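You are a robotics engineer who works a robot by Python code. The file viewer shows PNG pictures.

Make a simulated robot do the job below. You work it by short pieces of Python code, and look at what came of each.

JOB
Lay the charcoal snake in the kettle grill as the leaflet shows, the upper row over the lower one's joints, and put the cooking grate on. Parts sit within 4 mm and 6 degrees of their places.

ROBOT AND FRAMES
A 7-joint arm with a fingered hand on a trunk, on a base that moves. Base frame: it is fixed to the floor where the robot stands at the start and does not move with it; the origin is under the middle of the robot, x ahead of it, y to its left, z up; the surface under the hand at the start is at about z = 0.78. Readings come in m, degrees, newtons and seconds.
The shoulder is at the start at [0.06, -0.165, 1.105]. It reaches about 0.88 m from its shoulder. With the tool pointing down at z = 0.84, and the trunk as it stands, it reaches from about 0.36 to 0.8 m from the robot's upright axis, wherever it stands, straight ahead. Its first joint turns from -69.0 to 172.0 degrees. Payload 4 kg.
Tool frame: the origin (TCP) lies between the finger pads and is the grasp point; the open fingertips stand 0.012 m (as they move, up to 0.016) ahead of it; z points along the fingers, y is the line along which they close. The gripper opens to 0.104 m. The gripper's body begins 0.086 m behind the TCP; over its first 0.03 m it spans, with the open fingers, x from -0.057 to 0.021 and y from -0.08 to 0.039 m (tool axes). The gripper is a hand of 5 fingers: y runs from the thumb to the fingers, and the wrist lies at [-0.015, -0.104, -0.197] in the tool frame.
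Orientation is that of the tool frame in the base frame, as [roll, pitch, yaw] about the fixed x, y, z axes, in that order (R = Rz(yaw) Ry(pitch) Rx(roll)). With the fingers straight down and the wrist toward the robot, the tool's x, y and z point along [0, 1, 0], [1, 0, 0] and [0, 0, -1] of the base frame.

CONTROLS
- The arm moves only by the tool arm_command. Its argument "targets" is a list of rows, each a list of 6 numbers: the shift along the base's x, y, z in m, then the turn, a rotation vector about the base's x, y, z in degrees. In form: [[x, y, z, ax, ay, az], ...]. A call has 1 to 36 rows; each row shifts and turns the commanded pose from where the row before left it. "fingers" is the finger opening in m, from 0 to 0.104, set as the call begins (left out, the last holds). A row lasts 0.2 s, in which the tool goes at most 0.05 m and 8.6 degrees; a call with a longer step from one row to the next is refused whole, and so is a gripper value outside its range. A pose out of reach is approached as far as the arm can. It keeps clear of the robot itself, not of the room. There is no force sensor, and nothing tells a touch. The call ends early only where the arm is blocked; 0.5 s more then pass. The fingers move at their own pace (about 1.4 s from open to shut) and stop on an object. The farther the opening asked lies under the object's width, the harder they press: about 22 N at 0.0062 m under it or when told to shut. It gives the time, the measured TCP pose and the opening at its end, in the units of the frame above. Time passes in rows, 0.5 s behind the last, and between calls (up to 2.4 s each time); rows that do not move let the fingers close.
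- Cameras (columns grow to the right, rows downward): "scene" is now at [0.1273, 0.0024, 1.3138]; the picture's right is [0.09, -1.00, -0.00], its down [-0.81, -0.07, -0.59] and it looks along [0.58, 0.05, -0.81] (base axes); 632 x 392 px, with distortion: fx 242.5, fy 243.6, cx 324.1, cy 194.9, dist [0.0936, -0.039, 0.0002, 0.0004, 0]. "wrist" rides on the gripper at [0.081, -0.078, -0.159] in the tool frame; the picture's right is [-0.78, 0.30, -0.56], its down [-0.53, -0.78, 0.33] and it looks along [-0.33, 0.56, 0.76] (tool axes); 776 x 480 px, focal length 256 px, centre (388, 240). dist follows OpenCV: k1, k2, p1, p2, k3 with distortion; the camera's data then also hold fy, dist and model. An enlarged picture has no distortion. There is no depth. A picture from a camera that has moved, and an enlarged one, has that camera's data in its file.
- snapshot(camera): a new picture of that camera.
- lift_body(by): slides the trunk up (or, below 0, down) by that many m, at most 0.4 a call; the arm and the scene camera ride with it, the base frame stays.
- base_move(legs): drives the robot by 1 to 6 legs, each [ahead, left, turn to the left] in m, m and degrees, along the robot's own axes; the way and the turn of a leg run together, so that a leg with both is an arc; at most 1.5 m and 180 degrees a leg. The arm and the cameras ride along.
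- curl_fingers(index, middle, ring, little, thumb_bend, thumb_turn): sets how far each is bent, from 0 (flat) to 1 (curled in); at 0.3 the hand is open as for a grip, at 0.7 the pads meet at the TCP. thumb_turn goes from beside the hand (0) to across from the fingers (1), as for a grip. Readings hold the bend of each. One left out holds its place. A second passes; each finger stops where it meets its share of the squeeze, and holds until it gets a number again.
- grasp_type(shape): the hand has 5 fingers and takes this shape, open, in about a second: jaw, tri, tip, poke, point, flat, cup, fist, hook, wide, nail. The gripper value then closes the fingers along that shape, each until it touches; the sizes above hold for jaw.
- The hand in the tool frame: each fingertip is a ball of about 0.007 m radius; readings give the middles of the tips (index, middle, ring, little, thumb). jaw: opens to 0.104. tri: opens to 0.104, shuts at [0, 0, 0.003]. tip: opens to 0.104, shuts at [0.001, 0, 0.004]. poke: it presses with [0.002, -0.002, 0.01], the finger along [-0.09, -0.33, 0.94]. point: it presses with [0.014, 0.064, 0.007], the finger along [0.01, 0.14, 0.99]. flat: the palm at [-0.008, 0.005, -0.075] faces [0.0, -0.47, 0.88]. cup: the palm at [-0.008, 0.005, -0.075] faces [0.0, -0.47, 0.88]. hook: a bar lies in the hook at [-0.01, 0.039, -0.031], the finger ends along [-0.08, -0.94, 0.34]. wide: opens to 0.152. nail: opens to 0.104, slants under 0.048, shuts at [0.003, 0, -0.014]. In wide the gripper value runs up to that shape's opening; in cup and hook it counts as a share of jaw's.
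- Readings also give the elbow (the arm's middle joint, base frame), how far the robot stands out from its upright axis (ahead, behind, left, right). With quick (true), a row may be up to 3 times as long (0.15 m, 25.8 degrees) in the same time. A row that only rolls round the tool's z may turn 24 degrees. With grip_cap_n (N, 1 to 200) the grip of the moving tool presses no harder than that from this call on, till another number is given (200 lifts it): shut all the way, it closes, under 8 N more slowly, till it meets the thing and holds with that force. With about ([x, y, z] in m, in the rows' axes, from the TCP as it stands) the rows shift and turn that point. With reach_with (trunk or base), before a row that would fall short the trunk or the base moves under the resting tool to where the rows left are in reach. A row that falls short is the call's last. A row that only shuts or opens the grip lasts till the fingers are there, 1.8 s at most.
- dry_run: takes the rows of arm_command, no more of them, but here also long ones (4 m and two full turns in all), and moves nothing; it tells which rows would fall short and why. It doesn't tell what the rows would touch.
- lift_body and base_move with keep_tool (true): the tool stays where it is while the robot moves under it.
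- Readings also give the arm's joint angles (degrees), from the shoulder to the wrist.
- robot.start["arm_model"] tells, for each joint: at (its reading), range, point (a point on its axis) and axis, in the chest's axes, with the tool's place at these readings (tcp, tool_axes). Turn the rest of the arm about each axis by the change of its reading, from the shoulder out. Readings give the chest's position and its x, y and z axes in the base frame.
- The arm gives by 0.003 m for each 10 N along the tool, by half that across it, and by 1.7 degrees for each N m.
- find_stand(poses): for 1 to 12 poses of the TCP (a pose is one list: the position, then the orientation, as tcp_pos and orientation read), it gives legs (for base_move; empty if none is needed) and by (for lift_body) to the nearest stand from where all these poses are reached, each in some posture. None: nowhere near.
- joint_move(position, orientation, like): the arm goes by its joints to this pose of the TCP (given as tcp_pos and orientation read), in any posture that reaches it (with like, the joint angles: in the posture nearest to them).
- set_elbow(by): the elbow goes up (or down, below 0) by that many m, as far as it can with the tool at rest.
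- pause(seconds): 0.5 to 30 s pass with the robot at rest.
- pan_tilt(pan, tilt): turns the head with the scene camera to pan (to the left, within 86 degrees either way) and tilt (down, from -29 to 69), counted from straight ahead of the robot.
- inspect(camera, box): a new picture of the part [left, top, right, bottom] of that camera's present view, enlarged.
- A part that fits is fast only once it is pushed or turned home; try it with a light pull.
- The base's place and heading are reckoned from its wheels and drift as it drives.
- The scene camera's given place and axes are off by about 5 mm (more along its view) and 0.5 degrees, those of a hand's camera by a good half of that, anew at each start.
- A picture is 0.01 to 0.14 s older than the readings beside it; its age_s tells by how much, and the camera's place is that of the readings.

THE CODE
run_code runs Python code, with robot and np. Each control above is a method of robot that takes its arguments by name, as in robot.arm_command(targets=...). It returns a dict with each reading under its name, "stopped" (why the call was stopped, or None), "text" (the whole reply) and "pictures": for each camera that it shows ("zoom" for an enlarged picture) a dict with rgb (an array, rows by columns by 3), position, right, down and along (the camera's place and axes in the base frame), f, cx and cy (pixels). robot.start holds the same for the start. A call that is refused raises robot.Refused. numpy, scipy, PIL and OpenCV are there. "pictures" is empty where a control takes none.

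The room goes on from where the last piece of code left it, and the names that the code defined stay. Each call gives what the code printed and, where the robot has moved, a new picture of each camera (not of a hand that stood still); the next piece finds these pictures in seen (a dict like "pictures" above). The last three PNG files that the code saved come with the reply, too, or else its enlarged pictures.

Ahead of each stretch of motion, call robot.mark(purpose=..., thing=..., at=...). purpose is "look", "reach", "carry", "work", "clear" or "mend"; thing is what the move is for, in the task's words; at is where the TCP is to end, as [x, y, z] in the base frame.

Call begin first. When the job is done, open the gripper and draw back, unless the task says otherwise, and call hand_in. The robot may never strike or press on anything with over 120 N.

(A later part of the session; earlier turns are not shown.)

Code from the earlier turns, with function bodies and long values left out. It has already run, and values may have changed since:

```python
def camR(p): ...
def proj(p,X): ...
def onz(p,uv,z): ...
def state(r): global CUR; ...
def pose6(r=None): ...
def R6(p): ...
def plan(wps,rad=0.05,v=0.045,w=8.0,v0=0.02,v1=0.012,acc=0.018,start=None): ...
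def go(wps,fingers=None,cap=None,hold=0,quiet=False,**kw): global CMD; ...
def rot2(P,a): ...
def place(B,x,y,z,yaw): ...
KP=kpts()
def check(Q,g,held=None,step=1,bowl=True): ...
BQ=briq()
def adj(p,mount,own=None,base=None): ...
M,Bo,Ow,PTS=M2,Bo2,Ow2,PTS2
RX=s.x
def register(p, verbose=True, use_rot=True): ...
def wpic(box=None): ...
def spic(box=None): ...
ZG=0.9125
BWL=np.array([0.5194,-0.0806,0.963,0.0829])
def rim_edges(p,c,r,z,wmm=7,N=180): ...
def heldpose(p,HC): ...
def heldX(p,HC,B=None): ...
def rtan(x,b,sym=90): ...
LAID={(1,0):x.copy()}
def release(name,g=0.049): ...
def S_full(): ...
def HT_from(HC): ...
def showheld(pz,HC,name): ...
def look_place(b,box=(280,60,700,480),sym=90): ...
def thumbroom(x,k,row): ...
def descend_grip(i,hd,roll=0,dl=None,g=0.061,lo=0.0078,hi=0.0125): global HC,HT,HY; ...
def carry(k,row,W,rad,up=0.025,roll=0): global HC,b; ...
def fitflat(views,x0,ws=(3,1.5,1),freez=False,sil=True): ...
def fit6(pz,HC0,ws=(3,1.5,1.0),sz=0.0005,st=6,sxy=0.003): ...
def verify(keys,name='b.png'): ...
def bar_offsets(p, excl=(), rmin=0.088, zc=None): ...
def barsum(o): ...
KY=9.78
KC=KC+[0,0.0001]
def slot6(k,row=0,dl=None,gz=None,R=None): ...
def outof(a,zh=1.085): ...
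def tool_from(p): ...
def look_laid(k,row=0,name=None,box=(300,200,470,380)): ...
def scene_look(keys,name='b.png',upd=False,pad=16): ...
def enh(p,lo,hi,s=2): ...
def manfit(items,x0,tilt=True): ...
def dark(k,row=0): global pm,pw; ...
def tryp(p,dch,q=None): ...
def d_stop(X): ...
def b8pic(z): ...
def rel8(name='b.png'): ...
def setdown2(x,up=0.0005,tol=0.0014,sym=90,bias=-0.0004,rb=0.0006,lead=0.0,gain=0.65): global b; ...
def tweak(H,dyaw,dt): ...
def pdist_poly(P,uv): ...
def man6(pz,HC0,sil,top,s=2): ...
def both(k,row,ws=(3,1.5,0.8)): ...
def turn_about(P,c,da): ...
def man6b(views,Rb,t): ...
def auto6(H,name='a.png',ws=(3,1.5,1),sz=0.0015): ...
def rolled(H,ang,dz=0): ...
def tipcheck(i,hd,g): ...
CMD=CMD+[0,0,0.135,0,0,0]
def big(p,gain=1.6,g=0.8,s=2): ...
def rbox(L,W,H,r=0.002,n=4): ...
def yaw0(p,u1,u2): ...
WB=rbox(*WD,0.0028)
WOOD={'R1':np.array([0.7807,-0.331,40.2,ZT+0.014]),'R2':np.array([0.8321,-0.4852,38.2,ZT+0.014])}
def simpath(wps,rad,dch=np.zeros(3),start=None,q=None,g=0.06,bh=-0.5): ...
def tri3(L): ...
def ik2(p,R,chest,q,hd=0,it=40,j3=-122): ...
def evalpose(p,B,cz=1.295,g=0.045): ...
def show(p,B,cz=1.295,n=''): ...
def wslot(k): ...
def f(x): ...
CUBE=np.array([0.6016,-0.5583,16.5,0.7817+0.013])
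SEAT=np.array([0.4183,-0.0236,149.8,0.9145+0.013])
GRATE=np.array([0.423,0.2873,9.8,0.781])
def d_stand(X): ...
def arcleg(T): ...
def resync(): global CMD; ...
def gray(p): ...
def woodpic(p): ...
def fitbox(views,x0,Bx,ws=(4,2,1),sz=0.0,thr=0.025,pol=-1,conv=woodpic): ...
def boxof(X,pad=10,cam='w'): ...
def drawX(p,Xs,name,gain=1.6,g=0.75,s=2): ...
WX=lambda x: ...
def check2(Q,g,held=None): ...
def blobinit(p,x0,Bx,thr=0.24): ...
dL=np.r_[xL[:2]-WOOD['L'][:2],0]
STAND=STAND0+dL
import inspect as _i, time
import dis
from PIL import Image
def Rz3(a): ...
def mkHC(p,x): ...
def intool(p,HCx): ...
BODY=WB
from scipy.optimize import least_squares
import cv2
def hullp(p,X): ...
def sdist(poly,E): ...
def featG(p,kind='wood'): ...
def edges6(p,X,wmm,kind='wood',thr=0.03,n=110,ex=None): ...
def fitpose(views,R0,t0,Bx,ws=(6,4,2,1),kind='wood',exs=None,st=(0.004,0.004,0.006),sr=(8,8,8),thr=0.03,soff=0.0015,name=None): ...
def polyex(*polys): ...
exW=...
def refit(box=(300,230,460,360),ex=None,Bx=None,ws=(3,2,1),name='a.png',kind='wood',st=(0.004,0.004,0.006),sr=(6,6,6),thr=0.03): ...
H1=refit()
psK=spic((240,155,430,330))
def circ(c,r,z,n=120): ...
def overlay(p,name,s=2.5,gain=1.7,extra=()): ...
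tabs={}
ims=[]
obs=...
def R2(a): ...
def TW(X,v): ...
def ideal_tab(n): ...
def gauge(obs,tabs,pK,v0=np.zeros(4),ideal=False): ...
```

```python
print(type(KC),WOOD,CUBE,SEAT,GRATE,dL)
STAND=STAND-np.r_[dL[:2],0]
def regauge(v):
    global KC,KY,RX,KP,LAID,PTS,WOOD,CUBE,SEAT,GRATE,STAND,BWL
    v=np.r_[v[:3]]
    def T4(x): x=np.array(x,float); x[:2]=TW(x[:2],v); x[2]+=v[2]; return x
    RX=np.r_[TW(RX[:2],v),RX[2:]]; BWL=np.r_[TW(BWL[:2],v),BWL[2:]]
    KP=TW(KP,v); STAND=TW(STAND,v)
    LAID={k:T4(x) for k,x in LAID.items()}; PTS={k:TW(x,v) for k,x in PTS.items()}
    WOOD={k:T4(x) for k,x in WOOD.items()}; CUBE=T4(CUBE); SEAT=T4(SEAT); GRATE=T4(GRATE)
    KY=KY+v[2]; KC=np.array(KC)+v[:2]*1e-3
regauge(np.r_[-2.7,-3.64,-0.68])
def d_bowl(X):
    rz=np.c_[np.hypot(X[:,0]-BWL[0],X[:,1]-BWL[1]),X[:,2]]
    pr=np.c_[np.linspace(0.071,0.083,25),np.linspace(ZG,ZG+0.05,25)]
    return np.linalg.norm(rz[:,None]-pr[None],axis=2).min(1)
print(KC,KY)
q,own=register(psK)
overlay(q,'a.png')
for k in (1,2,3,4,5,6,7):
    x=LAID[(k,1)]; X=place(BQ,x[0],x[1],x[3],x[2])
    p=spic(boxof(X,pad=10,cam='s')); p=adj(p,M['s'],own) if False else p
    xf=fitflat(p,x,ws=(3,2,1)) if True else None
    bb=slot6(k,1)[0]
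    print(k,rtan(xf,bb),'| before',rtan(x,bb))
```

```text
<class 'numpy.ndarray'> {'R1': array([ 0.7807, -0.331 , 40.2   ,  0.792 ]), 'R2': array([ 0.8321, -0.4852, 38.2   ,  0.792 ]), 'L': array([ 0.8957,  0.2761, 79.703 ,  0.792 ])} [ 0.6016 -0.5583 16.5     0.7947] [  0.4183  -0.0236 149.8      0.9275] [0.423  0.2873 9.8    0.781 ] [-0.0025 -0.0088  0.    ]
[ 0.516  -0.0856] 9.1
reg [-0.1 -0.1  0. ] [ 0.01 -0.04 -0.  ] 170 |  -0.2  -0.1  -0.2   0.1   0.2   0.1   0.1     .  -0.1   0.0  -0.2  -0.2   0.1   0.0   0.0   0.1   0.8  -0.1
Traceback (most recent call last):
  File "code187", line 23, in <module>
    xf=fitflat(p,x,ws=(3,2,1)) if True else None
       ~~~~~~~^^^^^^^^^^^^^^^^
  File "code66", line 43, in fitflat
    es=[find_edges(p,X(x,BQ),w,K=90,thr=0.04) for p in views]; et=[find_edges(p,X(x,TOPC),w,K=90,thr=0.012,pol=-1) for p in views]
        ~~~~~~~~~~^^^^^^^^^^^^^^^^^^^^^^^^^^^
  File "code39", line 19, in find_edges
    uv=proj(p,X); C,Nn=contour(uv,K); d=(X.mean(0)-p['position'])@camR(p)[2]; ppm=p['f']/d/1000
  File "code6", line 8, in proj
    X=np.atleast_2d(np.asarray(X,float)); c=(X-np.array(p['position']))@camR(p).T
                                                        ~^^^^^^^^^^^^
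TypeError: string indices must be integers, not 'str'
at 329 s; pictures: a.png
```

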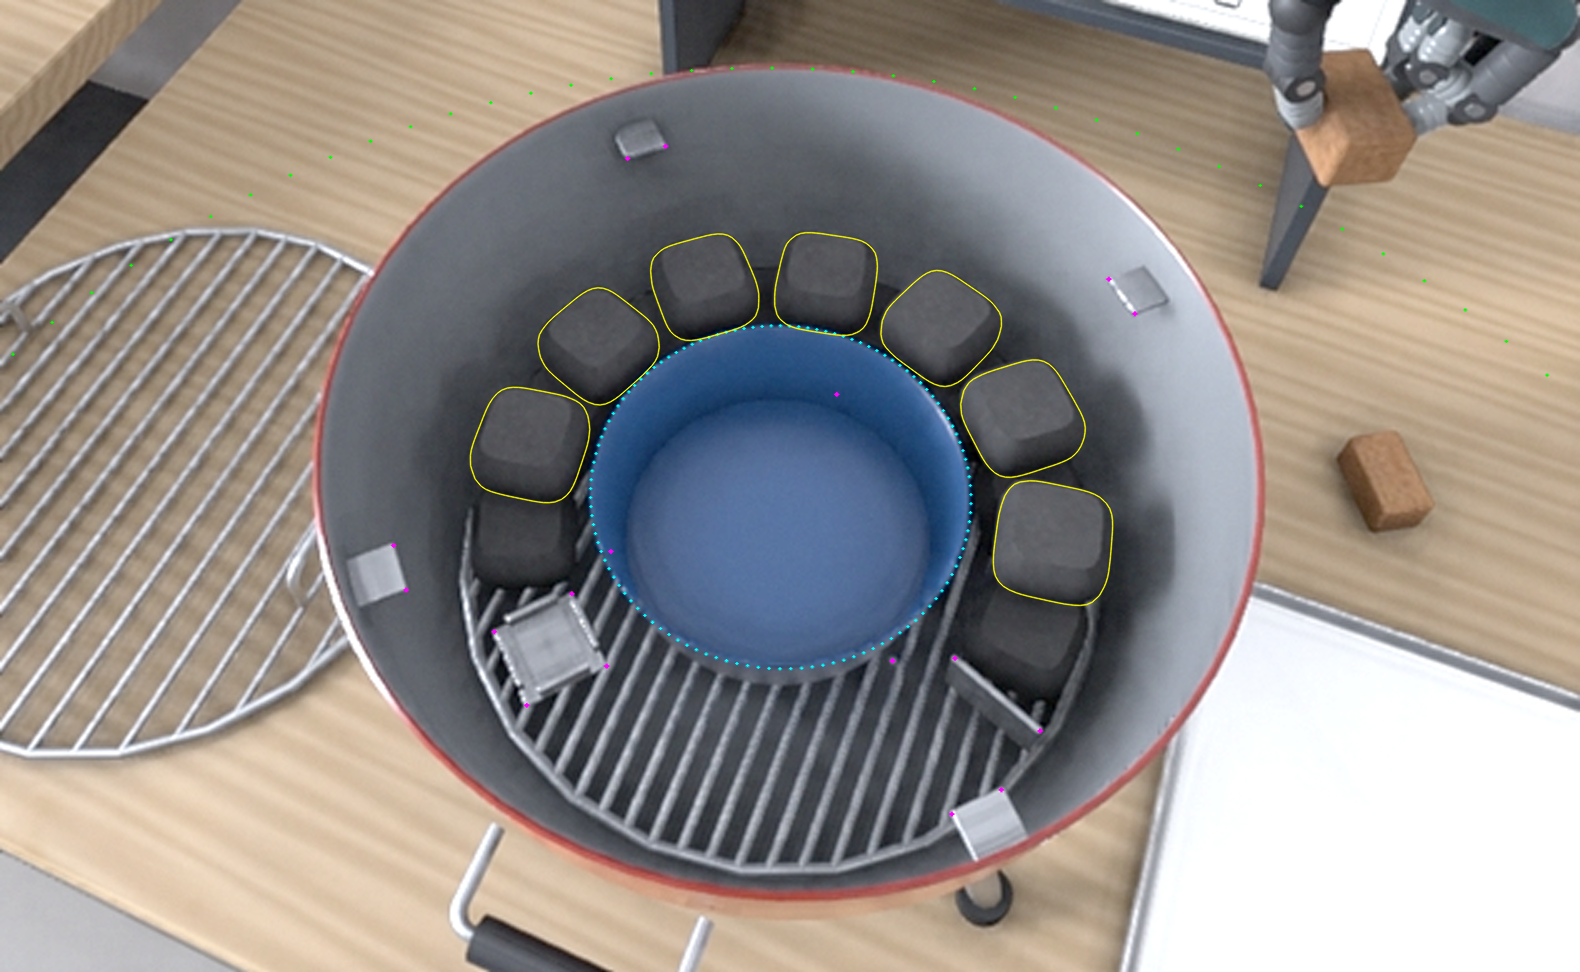

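```python
def overlay(p,name,s=2.5,gain=1.7,extra=(),laid=True):
    im=np.clip(255*(p['rgb']/255.*gain)**0.7,0,255).astype(np.uint8); im=cv2.resize(im,None,fx=s,fy=s,interpolation=cv2.INTER_CUBIC)
    def dd(X,col,r=2):
        X=X[(X-p['position'])@p['along']>0.03]
        if len(X)==0: return
        for u in proj(p,X):
            if abs(u).max()<5000: cv2.circle(im,tuple(np.round(((u+.5)*s-.5)*16).astype(int)),r*16,col,-1,cv2.LINE_AA,4)
    dd(circ(RX[:2],RX[2],RX[3]),(0,255,0),1)
    dd(circ(BWL[:2],BWL[3],BWL[2]),(0,255,255),1)
    dd(np.array(list(PTS.values())),(255,0,255))
    for (k,row),x in LAID.items():
        if row==1 and laid:
            h=hullp(p,place(BQ,x[0],x[1],x[3],x[2])); cv2.polylines(im,[np.round(((h+.5)*s-.5)*16).astype(np.int32)],True,(255,255,0),1,cv2.LINE_AA,4)
    for X in extra:
        h=hullp(p,X); cv2.polylines(im,[np.round(((h+.5)*s-.5)*16).astype(np.int32)],True,(0,255,0),1,cv2.LINE_AA,4)
    Image.fromarray(im).save(name)
NEW={}
for k in (1,2,3,4,5,6,7):
    x=LAID[(k,1)]; X=place(BQ,x[0],x[1],x[3],x[2])
    p=spic(boxof(X,pad=10,cam='s'))
    xf=fitflat([p],x,ws=(3,2,1)); NEW[k]=xf
    bb=slot6(k,1)[0]
    print(k,rtan(xf,bb),'| before',rtan(x,bb))
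for n in ('R1','R2'):
    p=spic(boxof(WX(WOOD[n]),pad=12,cam='s')); pw_=wpic(boxof(WX(WOOD[n]),pad=12,cam='w'))
    R_,t_=fitpose([pw_,p],Rz3(WOOD[n][2]),WOOD[n][[0,1,3]],WB,ws=(8,5,3,2,1),st=(0.01,0.01,0.002),sr=(0.3,0.3,10),name='w%s.png'%n)
    print(n,WOOD[n],t_,np.degrees(np.arctan2(R_[1,0],R_[0,0])))
```

```text
1 radial -0.8, along snake -0.8, yaw 0.0, z 0.0 | before radial -0.8, along snake -0.3, yaw -0.6, z 0.0
2 radial -1.3, along snake -0.4, yaw -0.7, z 0.0 | before radial -1.1, along snake -0.1, yaw -0.3, z 0.0
3 radial 0.4, along snake -0.0, yaw 0.6, z 0.0 | before radial 0.8, along snake 0.4, yaw 0.8, z 0.0
4 radial -1.1, along snake -0.2, yaw 1.0, z 0.0 | before radial -0.6, along snake -0.1, yaw 0.9, z 0.0
5 radial 0.0, along snake 0.0, yaw -0.4, z 0.0 | before radial 0.3, along snake -0.1, yaw -0.9, z 0.0
6 radial -0.0, along snake -0.7, yaw -0.2, z 0.0 | before radial 0.1, along snake -1.0, yaw 1.2, z 0.0
7 radial 2.0, along snake 0.0, yaw -0.7, z 0.0 | before radial 2.1, along snake -0.2, yaw -1.5, z 0.0
fitpose [-0.8 -2.6 -2.4 -0.  -0.1  0.1  2.6  2.2 -1.9] n [110, 110] med [0.05, 0.07]
R1 [ 0.775  -0.3377 39.52    0.792 ] [ 0.7743 -0.3403  0.7896] 39.576836394311506
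fitpose [-0.7 -3.1 -2.5  0.1 -0.   0.1  3.2  2.5 -2.2] n [110, 110] med [0.05, 0.09]
R2 [ 0.8246 -0.4925 37.52    0.792 ] [ 0.8239 -0.4957  0.7895] 37.62881225436137
at 329 s; pictures: wR1.png, wR2.png
```

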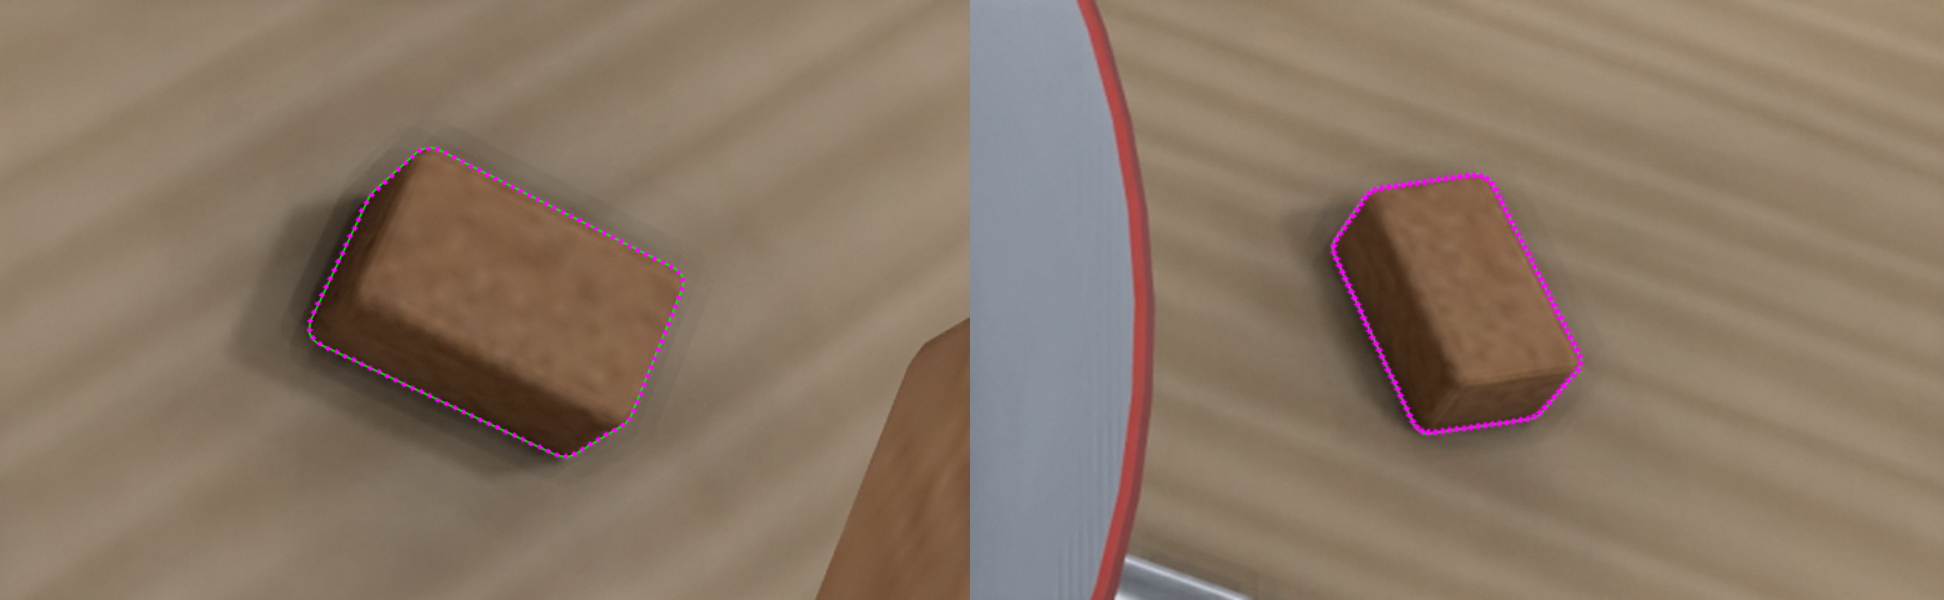

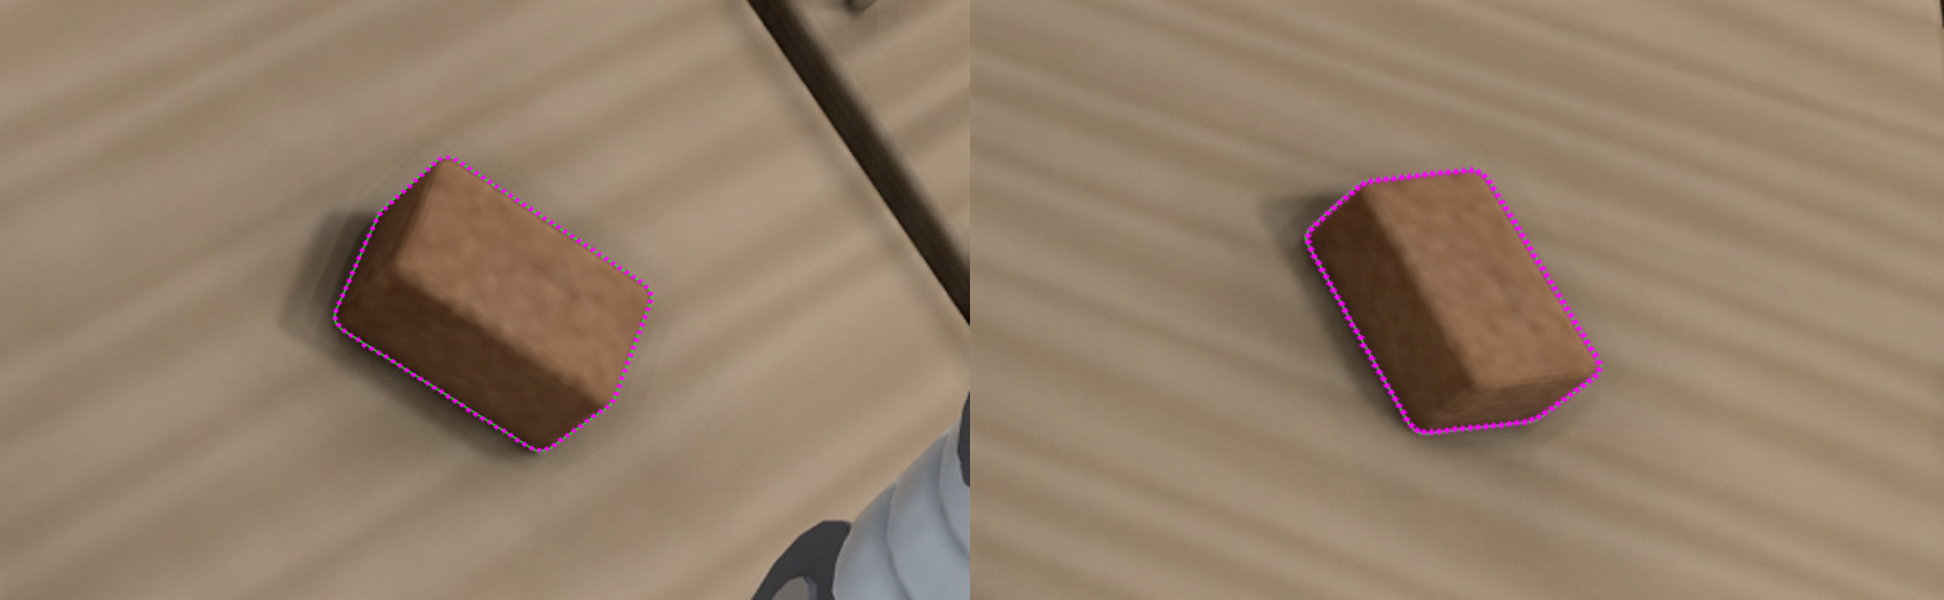

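```python
HC=H1
WOOD['R1']=np.r_[0.7755,-0.3395,39.6,0.792]; WOOD['R2']=np.r_[0.8252,-0.4945,37.6,0.792]
def tcp_obj(b,hd0,sym=180):
    p=wpic(); a_,Ro=intool(p,HC)
    best=None
    R0=R6(np.r_[0,0,0,0,0,0]); xa=R0@Ro[:,0]; y0=np.degrees(np.arctan2(xa[1],xa[0]))
    hd=b[2]-y0; hd=hd0+((hd-hd0+sym/2)%sym-sym/2)
    Rt=R6(np.r_[0,0,0,hd,0,0])
    return np.r_[np.r_[b[0],b[1],b[3]]-Rt@a_,hd,0,0]
b=wslot(1); pT=tcp_obj(b,-70); print(b,pT,CMD,pose6(CUR))
hov=pT+[0.001,0.001,0.008,0,0,0]
wps=[np.r_[0.56,-0.07,1.10,pT[3]+3,0,0], hov+[0.004,-0.008,0.04,0,0,0], hov]
Q=plan(wps,start=CMD,rad=0.05); print(len(Q))
p=wpic(); a_,Ro=intool(p,HC); heldT=WB[::6]@Ro.T+a_
dis.dis(check)
```

```text
BINARY_SUBSCR
              GET_ITER
      L1:     FOR_ITER               216 (to L4)
              STORE_FAST               9 (p)

  5           LOAD_GLOBAL              7 (ik + NULL)
              LOAD_FAST                9 (p)
              LOAD_CONST               0 (None)
              LOAD_CONST               5 (3)
              BINARY_SLICE
              LOAD_GLOBAL              9 (R6 + NULL)
              LOAD_FAST                9 (p)
              CALL                     1
              LOAD_FAST_LOAD_FAST     86 (ch, q)
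              LOAD_FAST                7 (hd)
              LOAD_CONST               6 (14)
              LOAD_CONST               7 (0.05)
              LOAD_CONST               8 (('hd', 'it', 'k'))
              CALL_KW                  7
              UNPACK_SEQUENCE          3
              STORE_FAST_STORE_FAST  106 (q, e)
              STORE_FAST              11 (pts)
              LOAD_GLOBAL             11 (worldS + NULL)
              LOAD_FAST_LOAD_FAST    145 (p, g)
              CALL                     2
              UNPACK_SEQUENCE          2
              STORE_FAST_STORE_FAST  205 (X, r)
              LOAD_GLOBAL             13 (armS + NULL)
              LOAD_FAST               11 (pts)
              CALL                     1
              UNPACK_SEQUENCE          2
              STORE_FAST_STORE_FAST  239 (Xa, ra)

  6           LOAD_FAST                2 (held)
              POP_JUMP_IF_NOT_NONE     2 (to L2)
              LOAD_CONST               9 (1)
              JUMP_FORWARD            52 (to L3)
      L2:     LOAD_GLOBAL             15 (d_kettle + NULL)
              LOAD_FAST                9 (p)
              LOAD_CONST               0 (None)
              LOAD_CONST               5 (3)
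              BINARY_SLICE
              LOAD_FAST                2 (held)
              LOAD_GLOBAL              9 (R6 + NULL)
              LOAD_FAST                9 (p)
              CALL                     1
              LOAD_ATTR               16 (T)
              BINARY_OP                4 (@)
              BINARY_OP                0 (+)
              CALL                     1
              LOAD_ATTR               19 (min + NULL|self)
              CALL                     0
      L3:     STORE_FAST              16 (dh)

  7           LOAD_FAST                8 (out)
              LOAD_ATTR               21 (append + NULL|self)
              LOAD_FAST               10 (e)
              LOAD_GLOBAL             15 (d_kettle + NULL)
              LOAD_FAST               12 (X)
              CALL                     1
              LOAD_FAST               13 (r)
              BINARY_OP               10 (-)
              LOAD_ATTR               19 (min + NULL|self)
              CALL                     0
              LOAD_GLOBAL             15 (d_kettle + NULL)
              LOAD_FAST               14 (Xa)
              CALL                     1
              LOAD_FAST               15 (ra)
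              BINARY_OP               10 (-)
              LOAD_ATTR               19 (min + NULL|self)
              CALL                     0
              LOAD_FAST               16 (dh)
              LOAD_GLOBAL             23 (d_bowl + NULL)
              LOAD_FAST               12 (X)
              CALL                     1
              LOAD_FAST               13 (r)
              BINARY_OP               10 (-)
              LOAD_ATTR               19 (min + NULL|self)
              CALL                     0
              BUILD_LIST               5
              CALL                     1
              POP_TOP
              JUMP_BACKWARD          218 (to L1)

  4   L4:     END_FOR
              POP_TOP

  8           LOAD_GLOBAL              0 (np)
              LOAD_ATTR                3 (array + NULL|self)
              LOAD_FAST                8 (out)
              CALL                     1
              STORE_FAST               8 (out)
              LOAD_GLOBAL             24 (robot)
              LOAD_ATTR               27 (dry_run + NULL|self)
              LOAD_GLOBAL             29 (torows + NULL)
              LOAD_FAST                0 (Q)
              CALL                     1
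              LOAD_CONST               0 (None)
              LOAD_CONST              10 (36)
              BINARY_SLICE
              LOAD_CONST              11 (('targets',))
              CALL_KW                  1
              LOAD_CONST              12 ('text')
              BINARY_SUBSCR
              LOAD_ATTR               31 (split + NULL|self)
              LOAD_CONST              13 ('\n')
              CALL                     1
              LOAD_CONST              14 (0)
              BINARY_SUBSCR
              STORE_FAST              17 (d)

  9           LOAD_GLOBAL             33 (print + NULL)
              LOAD_CONST              15 ('rows')
              LOAD_GLOBAL             35 (len + NULL)
              LOAD_FAST                0 (Q)
              CALL                     1
              LOAD_CONST               9 (1)
              BINARY_OP               10 (-)
              LOAD_CONST              16 ('ik %.0f hand %.0f arm %.0f held %.0f bowl %.0f')
              LOAD_GLOBAL             37 (tuple + NULL)
              LOAD_CONST              17 (1000)
              LOAD_GLOBAL              0 (np)
              LOAD_ATTR               38 (r_)
              LOAD_FAST                8 (out)
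              LOAD_CONST               0 (None)
              LOAD_CONST               0 (None)
              BUILD_SLICE              2
              LOAD_CONST              14 (0)
              BUILD_TUPLE              2
              BINARY_SUBSCR
              LOAD_ATTR               41 (max + NULL|self)
              CALL                     0
              LOAD_FAST                8 (out)
              LOAD_CONST               0 (None)
              LOAD_CONST               0 (None)
              BUILD_SLICE              2
              LOAD_CONST               9 (1)
              LOAD_CONST               0 (None)
              BUILD_SLICE              2
              BUILD_TUPLE              2
              BINARY_SUBSCR
              LOAD_ATTR               19 (min + NULL|self)
              LOAD_CONST              14 (0)
              CALL                     1
              BUILD_TUPLE              2
              BINARY_SUBSCR
              BINARY_OP                5 (*)
              CALL                     1
              BINARY_OP                6 (%)
              LOAD_CONST              18 ('|')
              LOAD_FAST               17 (d)
              LOAD_CONST               0 (None)
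              LOAD_CONST              19 (300)
              BINARY_SLICE
              LOAD_CONST              20 ('| q')
              LOAD_GLOBAL              0 (np)
              LOAD_ATTR               43 (round + NULL|self)
              LOAD_FAST                6 (q)
              CALL                     1
              CALL                     7
              POP_TOP

 10           LOAD_FAST               17 (d)
              LOAD_ATTR               45 (startswith + NULL|self)
              LOAD_CONST              21 ('every')
              CALL                     1
              COPY                     1
              TO_BOOL
              POP_JUMP_IF_FALSE       28 (to L5)
              POP_TOP
              LOAD_FAST                8 (out)
              LOAD_CONST               0 (None)
              LOAD_CONST               0 (None)
              BUILD_SLICE              2
              LOAD_CONST               9 (1)
              LOAD_CONST              22 (4)
              BUILD_SLICE              2
              BUILD_TUPLE              2
              BINARY_SUBSCR
              LOAD_ATTR               19 (min + NULL|self)
              CALL                     0
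              LOAD_CONST              23 (0.004)
              COMPARE_OP             132 (>)
      L5:     RETURN_VALUE
at 329 s; pictures: none, as the robot has not moved
```

```python
print(b,pT,CMD,pose6(CUR)); print(len(Q)); print(check(Q,0.032,heldT)); print(check([pT,pT],0.045,None))
```

```text
[ 0.478   0.0241 19.1     0.9865] [  0.4793   0.0246   0.9999 -72.9178   0.       0.    ] [  0.7037  -0.2326   1.1197 -54.8983   0.       0.    ] [  0.7032  -0.2316   1.1177 -54.8983   0.5     -0.2   ]
12
rows 11 ik 0 hand 20 arm 125 held 42 bowl 35 | every row is in reach | q [  98.   -7. -117.   78.  -70.  101.    6.]
True
rows 1 ik 0 hand 17 arm 117 held 1000 bowl 26 | every row is in reach | q [  93.   -4. -111.   78.  -78.  106.    8.]
True
at 329 s; pictures: scene, wrist
```

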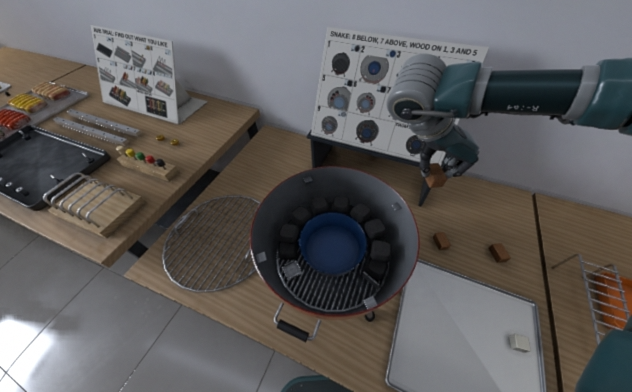

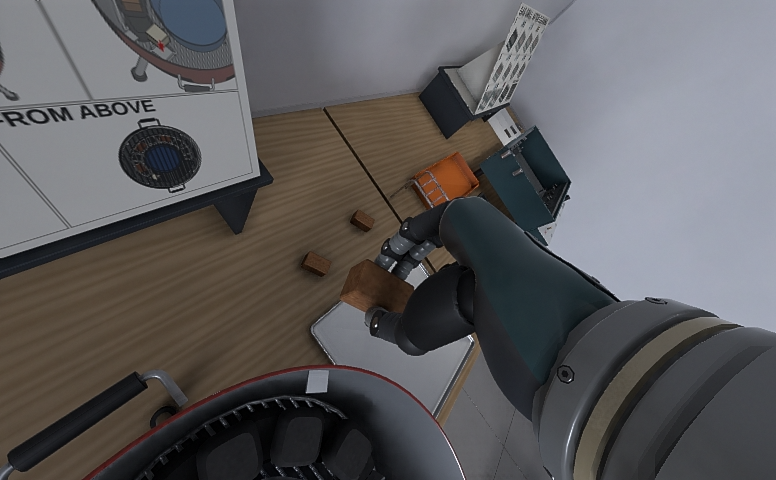

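```python
r=go(wps,rad=0.05,v1=0.012)
HC=refit(name='a.png')
q,own,x=look_place(b,sym=180)
overlay(q,'b.png',s=2,extra=[heldX(q,HC,WB)])
```

```text
at [  0.4797   0.0271   1.0058 -72.9965   0.5     -0.4   ] err mm [-0.6  1.5 -2.1] [-0.1  0.5 -0.4] gap 0.0254 q [93.3, -4.5, -109.0, 77.9, -77.2, 108.9, 7.9] elb [0.5431, -0.1629, 1.3] t 331.7
fitpose [0.6 1.  1.1 1.1 0.2 0.1] n [68] med [0.08]
in tool [-0.6 -0.6 12.3] x axis [ 0.999 -0.036 -0.014] z axis [-0.013  0.041 -0.999]
held - place: radial 3.8, along snake 4.1, yaw 0.1, z 6.4 | reg [ 1.1 -0.  -0.3]
at 332 s; pictures: scene, wrist, a.png, b.png
```

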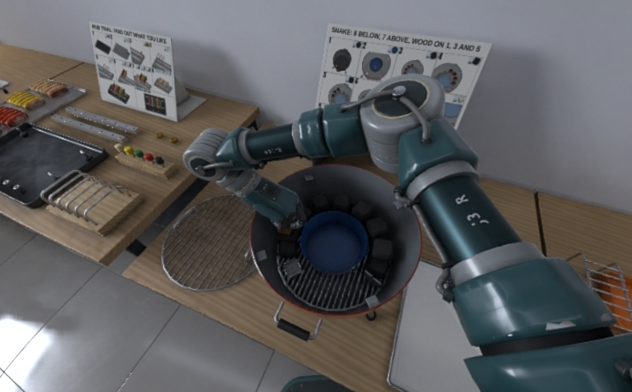

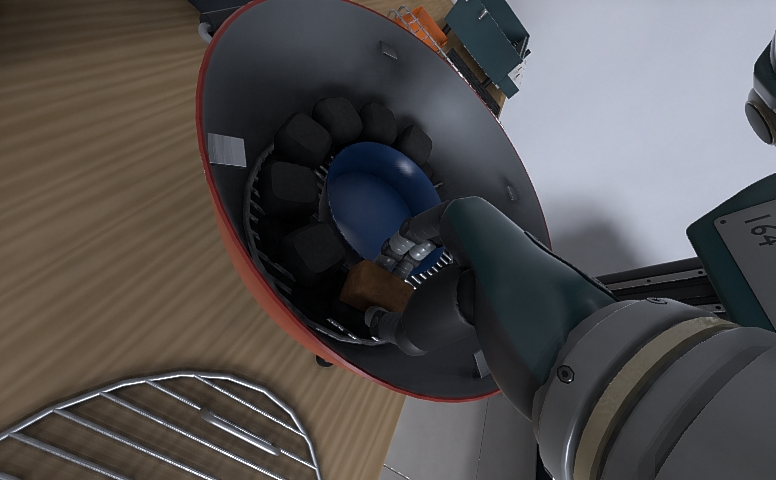

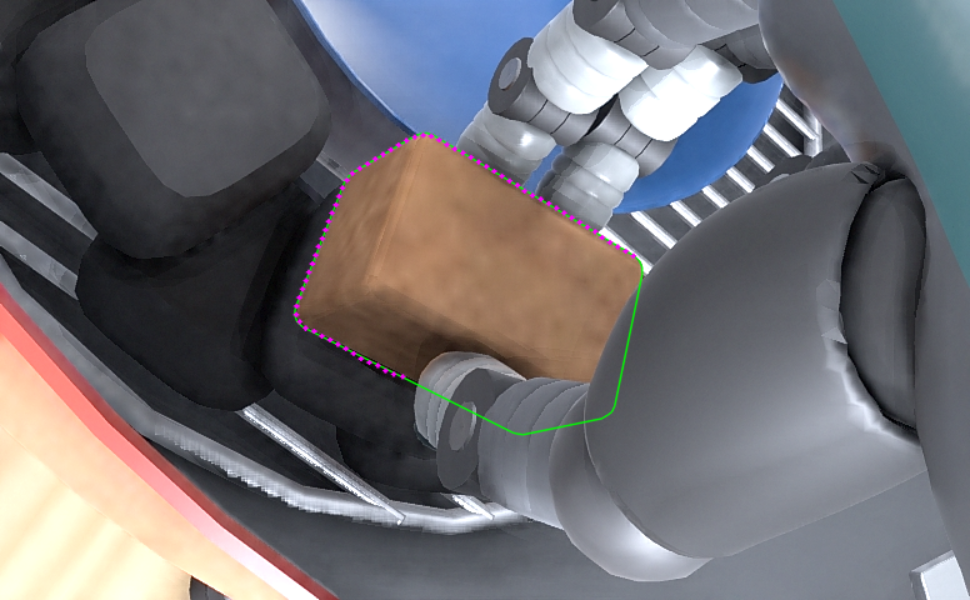

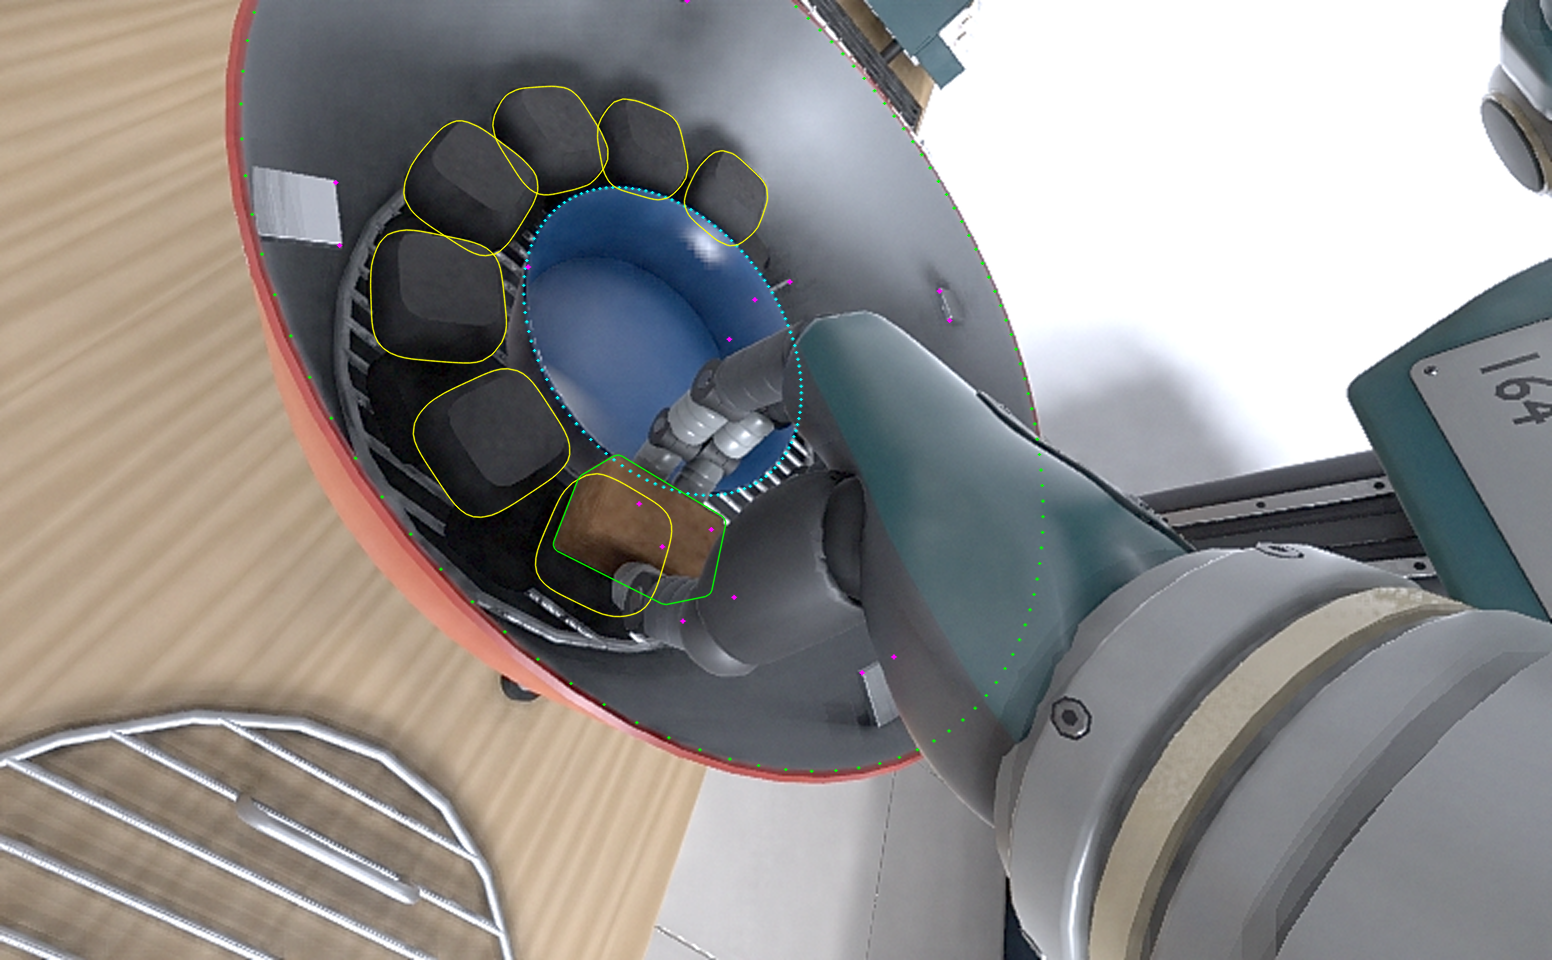

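```python
HC=H1
q,own,x=look_place(b,sym=180)
KBOX=(240,155,430,330)
def headreg():
    q_,own_=register(spic(KBOX),verbose=False); return q_,own_
def hzoom(X,own_,pad=12):
    return adj(spic(boxof(X,pad=pad,cam='s')),M['s'],own_)
qs,owns=headreg(); print(np.round(owns[:3]*1e3,1),np.round(np.degrees(owns[3:]),2))
Xh=heldX(q,HC,WB)
ph=hzoom(Xh,owns)
overlay(ph,'b.png',s=2,extra=[Xh])
```

```text
held - place: radial 2.8, along snake 3.2, yaw 0.1, z 5.6 | reg [ 1.1 -0.1 -0.3]
[-0.1 -0.1  0.2] [-0.   -0.04 -0.  ]
at 332 s; pictures: b.png
```

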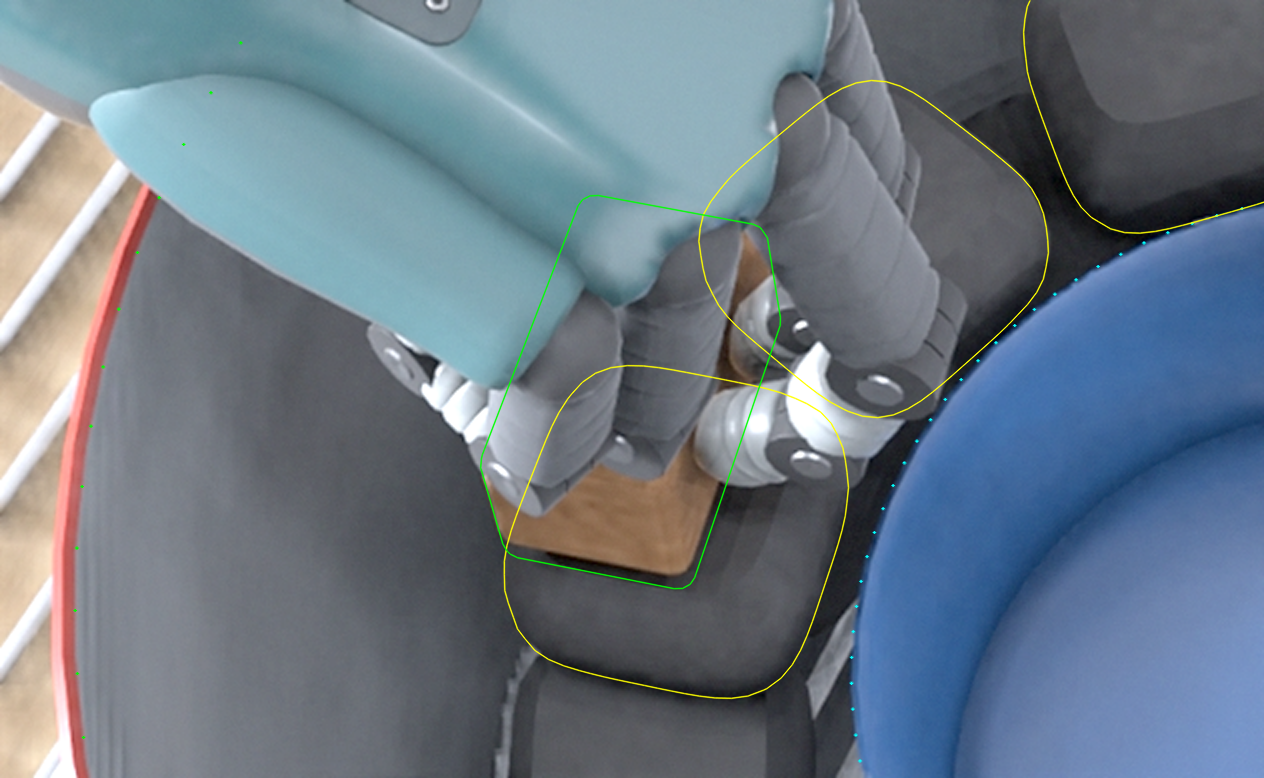

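```python
def look2(exS=None,exW_=None,name='a.png',upd=True,sym=180,kind='wood',box=(300,230,460,360),soff=0.0005,thr=0.03):
    global HC
    q,own=register(wpic((280,60,700,480)),verbose=False); pz_=adj(wpic(box),M['w'],own)
    qs,owns=headreg(); x,Rb,t=heldpose(pz_,HC); ph=hzoom(BODY@Rb.T+t,owns)
    R_,t_=fitpose([pz_,ph],Rb,t,BODY,ws=(4,2,1),exs=[exW_ or exW,exS],name=name,sr=(2,2,3),soff=soff,kind=kind,thr=thr)
    H=(camR(pz_)@R_,camR(pz_)@(t_-pz_['position'])); a_,b_=intool(pz_,H) if False else intool(wpic(),H)
    print('in tool',np.round(a_*1e3,1),np.round(b_[:,0],3),np.round(b_[:,2],3))
    if upd: HC=H
    return ph
exS=polyex([(0,0),(632,0),(632,245),(352,245),(335,245),(275,262),(250,262),(240,240),(0,240)])
ph=look2(exS)
q,own,x=look_place(b,sym=180)
```

```text
fitpose [ 0.6  0.9  1.   0.5  0.1  0.1 -0.  -0.1 -0. ] n [67, 33] med [0.08, 0.17]
in tool [-0.6 -0.5 12.4] [ 0.999 -0.037 -0.014] [-0.013  0.031 -0.999]
held - place: radial 3.6, along snake 4.0, yaw 0.2, z 6.4 | reg [ 1.1 -0.  -0.3]
at 332 s; pictures: a.png
```

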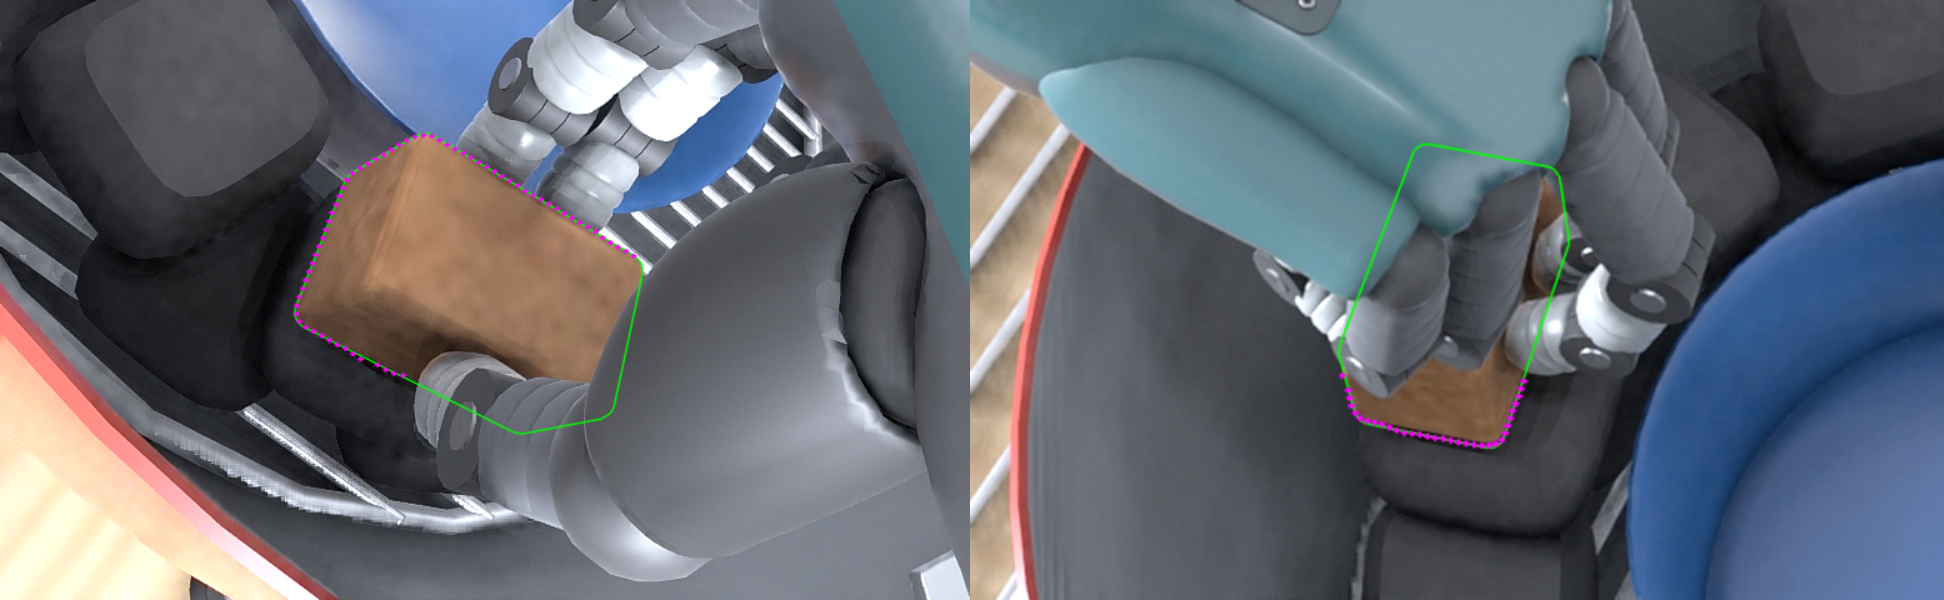

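```python
def aimb(k):
    s=wslot(k); l=LAID[(k,1)]; s=s.copy(); s[:2]=0.5*(s[:2]+l[:2]); return s
bt=aimb(1)
def step(x,bt,up,gain=1.0,sym=180,**kw):
    d=x-bt; d[2]=(d[2]+sym/2)%sym-sym/2
    t=CMD.copy(); t[:2]-=gain*d[:2]; t[2]-=d[3]-up; t[3]-=d[2]*min(gain,1)
    kw.setdefault('v',0.008); kw.setdefault('v0',0.006); kw.setdefault('v1',0.004)
    return go([t],**kw)
step(x,bt,0.0025,0.95)
q,own,x=look_place(b,sym=180)
```

```text
at [  0.478    0.0243   1.0026 -72.9979   0.3     -0.4   ] err mm [ 0.2  3.6 -1.4] [ 0.1  0.3 -0.4] gap 0.0251 q [90.9, -3.3, -106.1, 79.0, -79.9, 111.2, 9.2] elb [0.5472, -0.1681, 1.2849] t 332.5
held - place: radial 0.8, along snake 1.3, yaw 0.1, z 3.3 | reg [ 1.2  1.2 -0. ]
at 333 s; pictures: scene, wrist, 973_zoom.png
```

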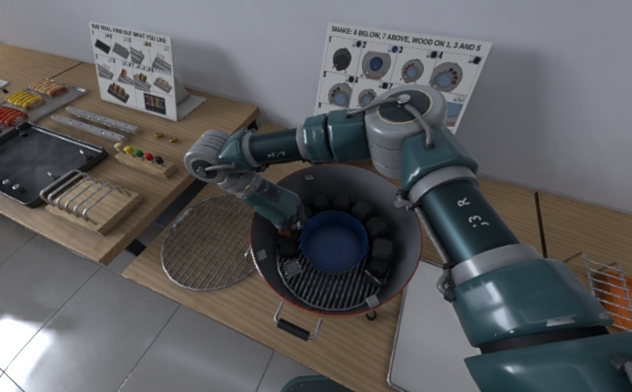

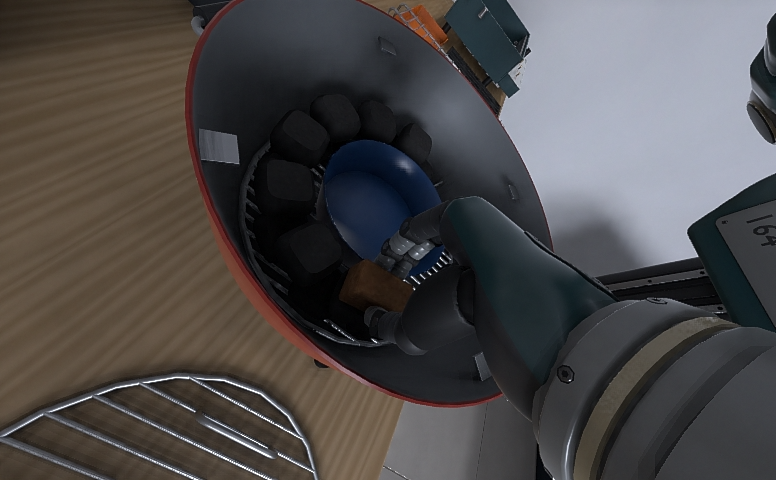

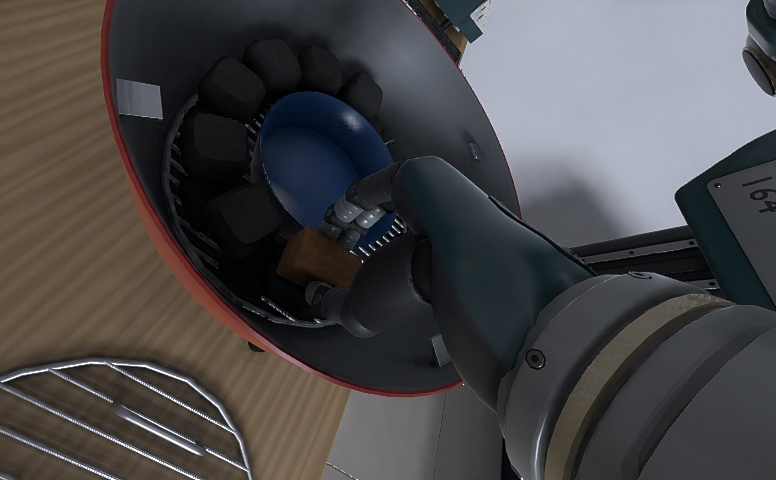

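```python
step(x,bt,-0.0006,0.7)
Hn=refit(name='a.png')
q,own,x=look_place(b,sym=180)
```

```text
at [  0.4772   0.0215   0.9987 -72.9979   0.4     -0.3   ] err mm [ 0.1  1.9 -1.3] [ 0.1  0.4 -0.3] gap 0.0251 q [88.5, -2.8, -104.8, 79.1, -82.5, 112.1, 9.7] elb [0.5512, -0.1672, 1.2791] t 333.2
fitpose [ 0.3  0.2 -0.  -0.1 -0.1  0.2] n [69] med [0.08]
in tool [-0.3 -0.6 12.5] x axis [ 0.999 -0.04  -0.015] z axis [-0.013  0.028 -1.   ]
held - place: radial -0.9, along snake 0.1, yaw 0.1, z -0.5 | reg [ 2.2  0.7 -0.2]
at 333 s; pictures: scene, wrist, a.png
```

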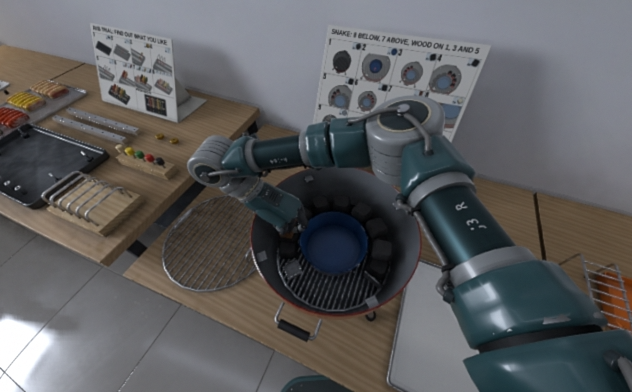

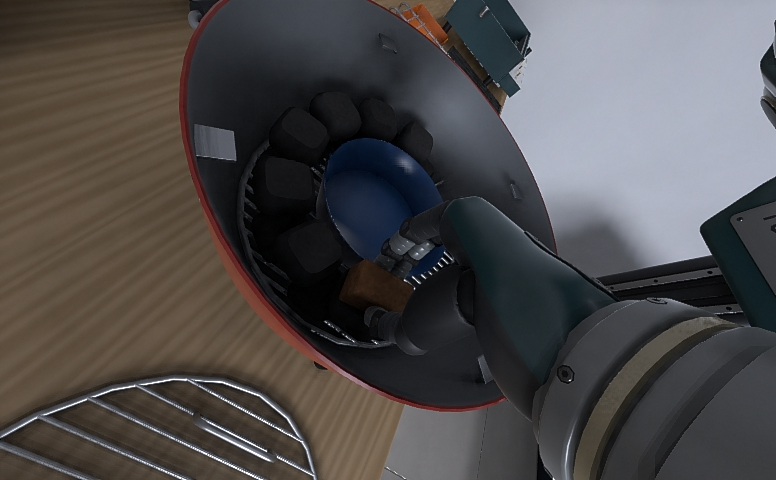

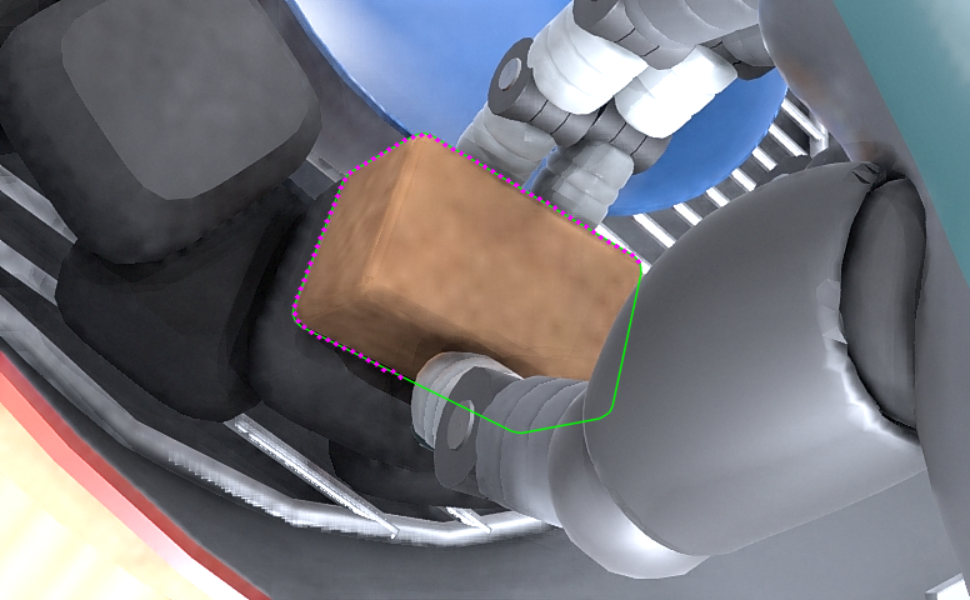

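```python
print(CUR['fingertips'])
go([CMD+[0,0.0002,-0.0008,0,0,0]],v=0.004,v0=0.004,v1=0.004)
release('wood chunk on upper briquette 1',g=0.047)
def lookw(k,x0=None,exS=None,exW_=None,wrist=True,name='a.png'):
    s=wslot(k); x0=s if x0 is None else x0; views=[];exs=[]
    if wrist:
        q,own=register(wpic((280,60,700,480)),verbose=False); views.append(adj(wpic(boxof(WX(x0),pad=25) if exW_ is None else (300,230,460,360)),M['w'],own)); exs.append(exW_)
    if exS is not False:
        qs,owns=headreg(); views.append(hzoom(WX(x0),owns)); exs.append(exS)
    R_,t_=fitpose(views,Rz3(x0[2]),x0[[0,1,3]],WB,ws=(4,2,1),exs=exs,name=name,st=(0.005,0.005,0.0005),sr=(1.5,1.5,6),soff=0.0005)
    x=np.r_[t_[:2],np.degrees(np.arctan2(R_[1,0],R_[0,0])),t_[2]]
    print('wood',k,rtan(x,s,180),'tilt %.1f'%np.degrees(np.arccos(R_[2,2]))); return x
exW2=polyex([(270,340),(300,300),(400,295),(425,295),(460,295),(465,260),(510,210),(560,160),(776,100),(776,480),(270,480)])
xw=lookw(1,exS=exS,exW_=exW2)
```

```text
[[0.0094, 0.0176, 0.0048], [-0.0079, 0.0182, 0.0034], [-0.0247, -0.0037, -0.0662], [-0.0375, -0.0067, -0.0707], [-0.0006, -0.0222, 0.0029]]
at [  0.4771   0.0213   0.9983 -72.8972   0.4     -0.4   ] err mm [ 0.   1.5 -0.9] [ 0.2  0.4 -0.4] gap 0.0251 q [87.6, -2.6, -103.8, 79.0, -83.5, 113.0, 9.7] elb [0.5495, -0.1705, 1.273] t 333.5
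released 0.0464 [[0.0089, 0.0296, 0.0042], [-0.0094, 0.0308, 0.0038], [0.0007, -0.0324, 0.0021]]
fitpose [ 0.8 -1.1 -0.3  0.6 -0.1  0.4 -0.1 -0.3 -0.2] n [67, 28] med [0.05, 0.1]
wood 1 radial -1.2, along snake 0.4, yaw 0.4, z -0.3 tilt 0.6
at 335 s; pictures: scene, wrist, a.png
```

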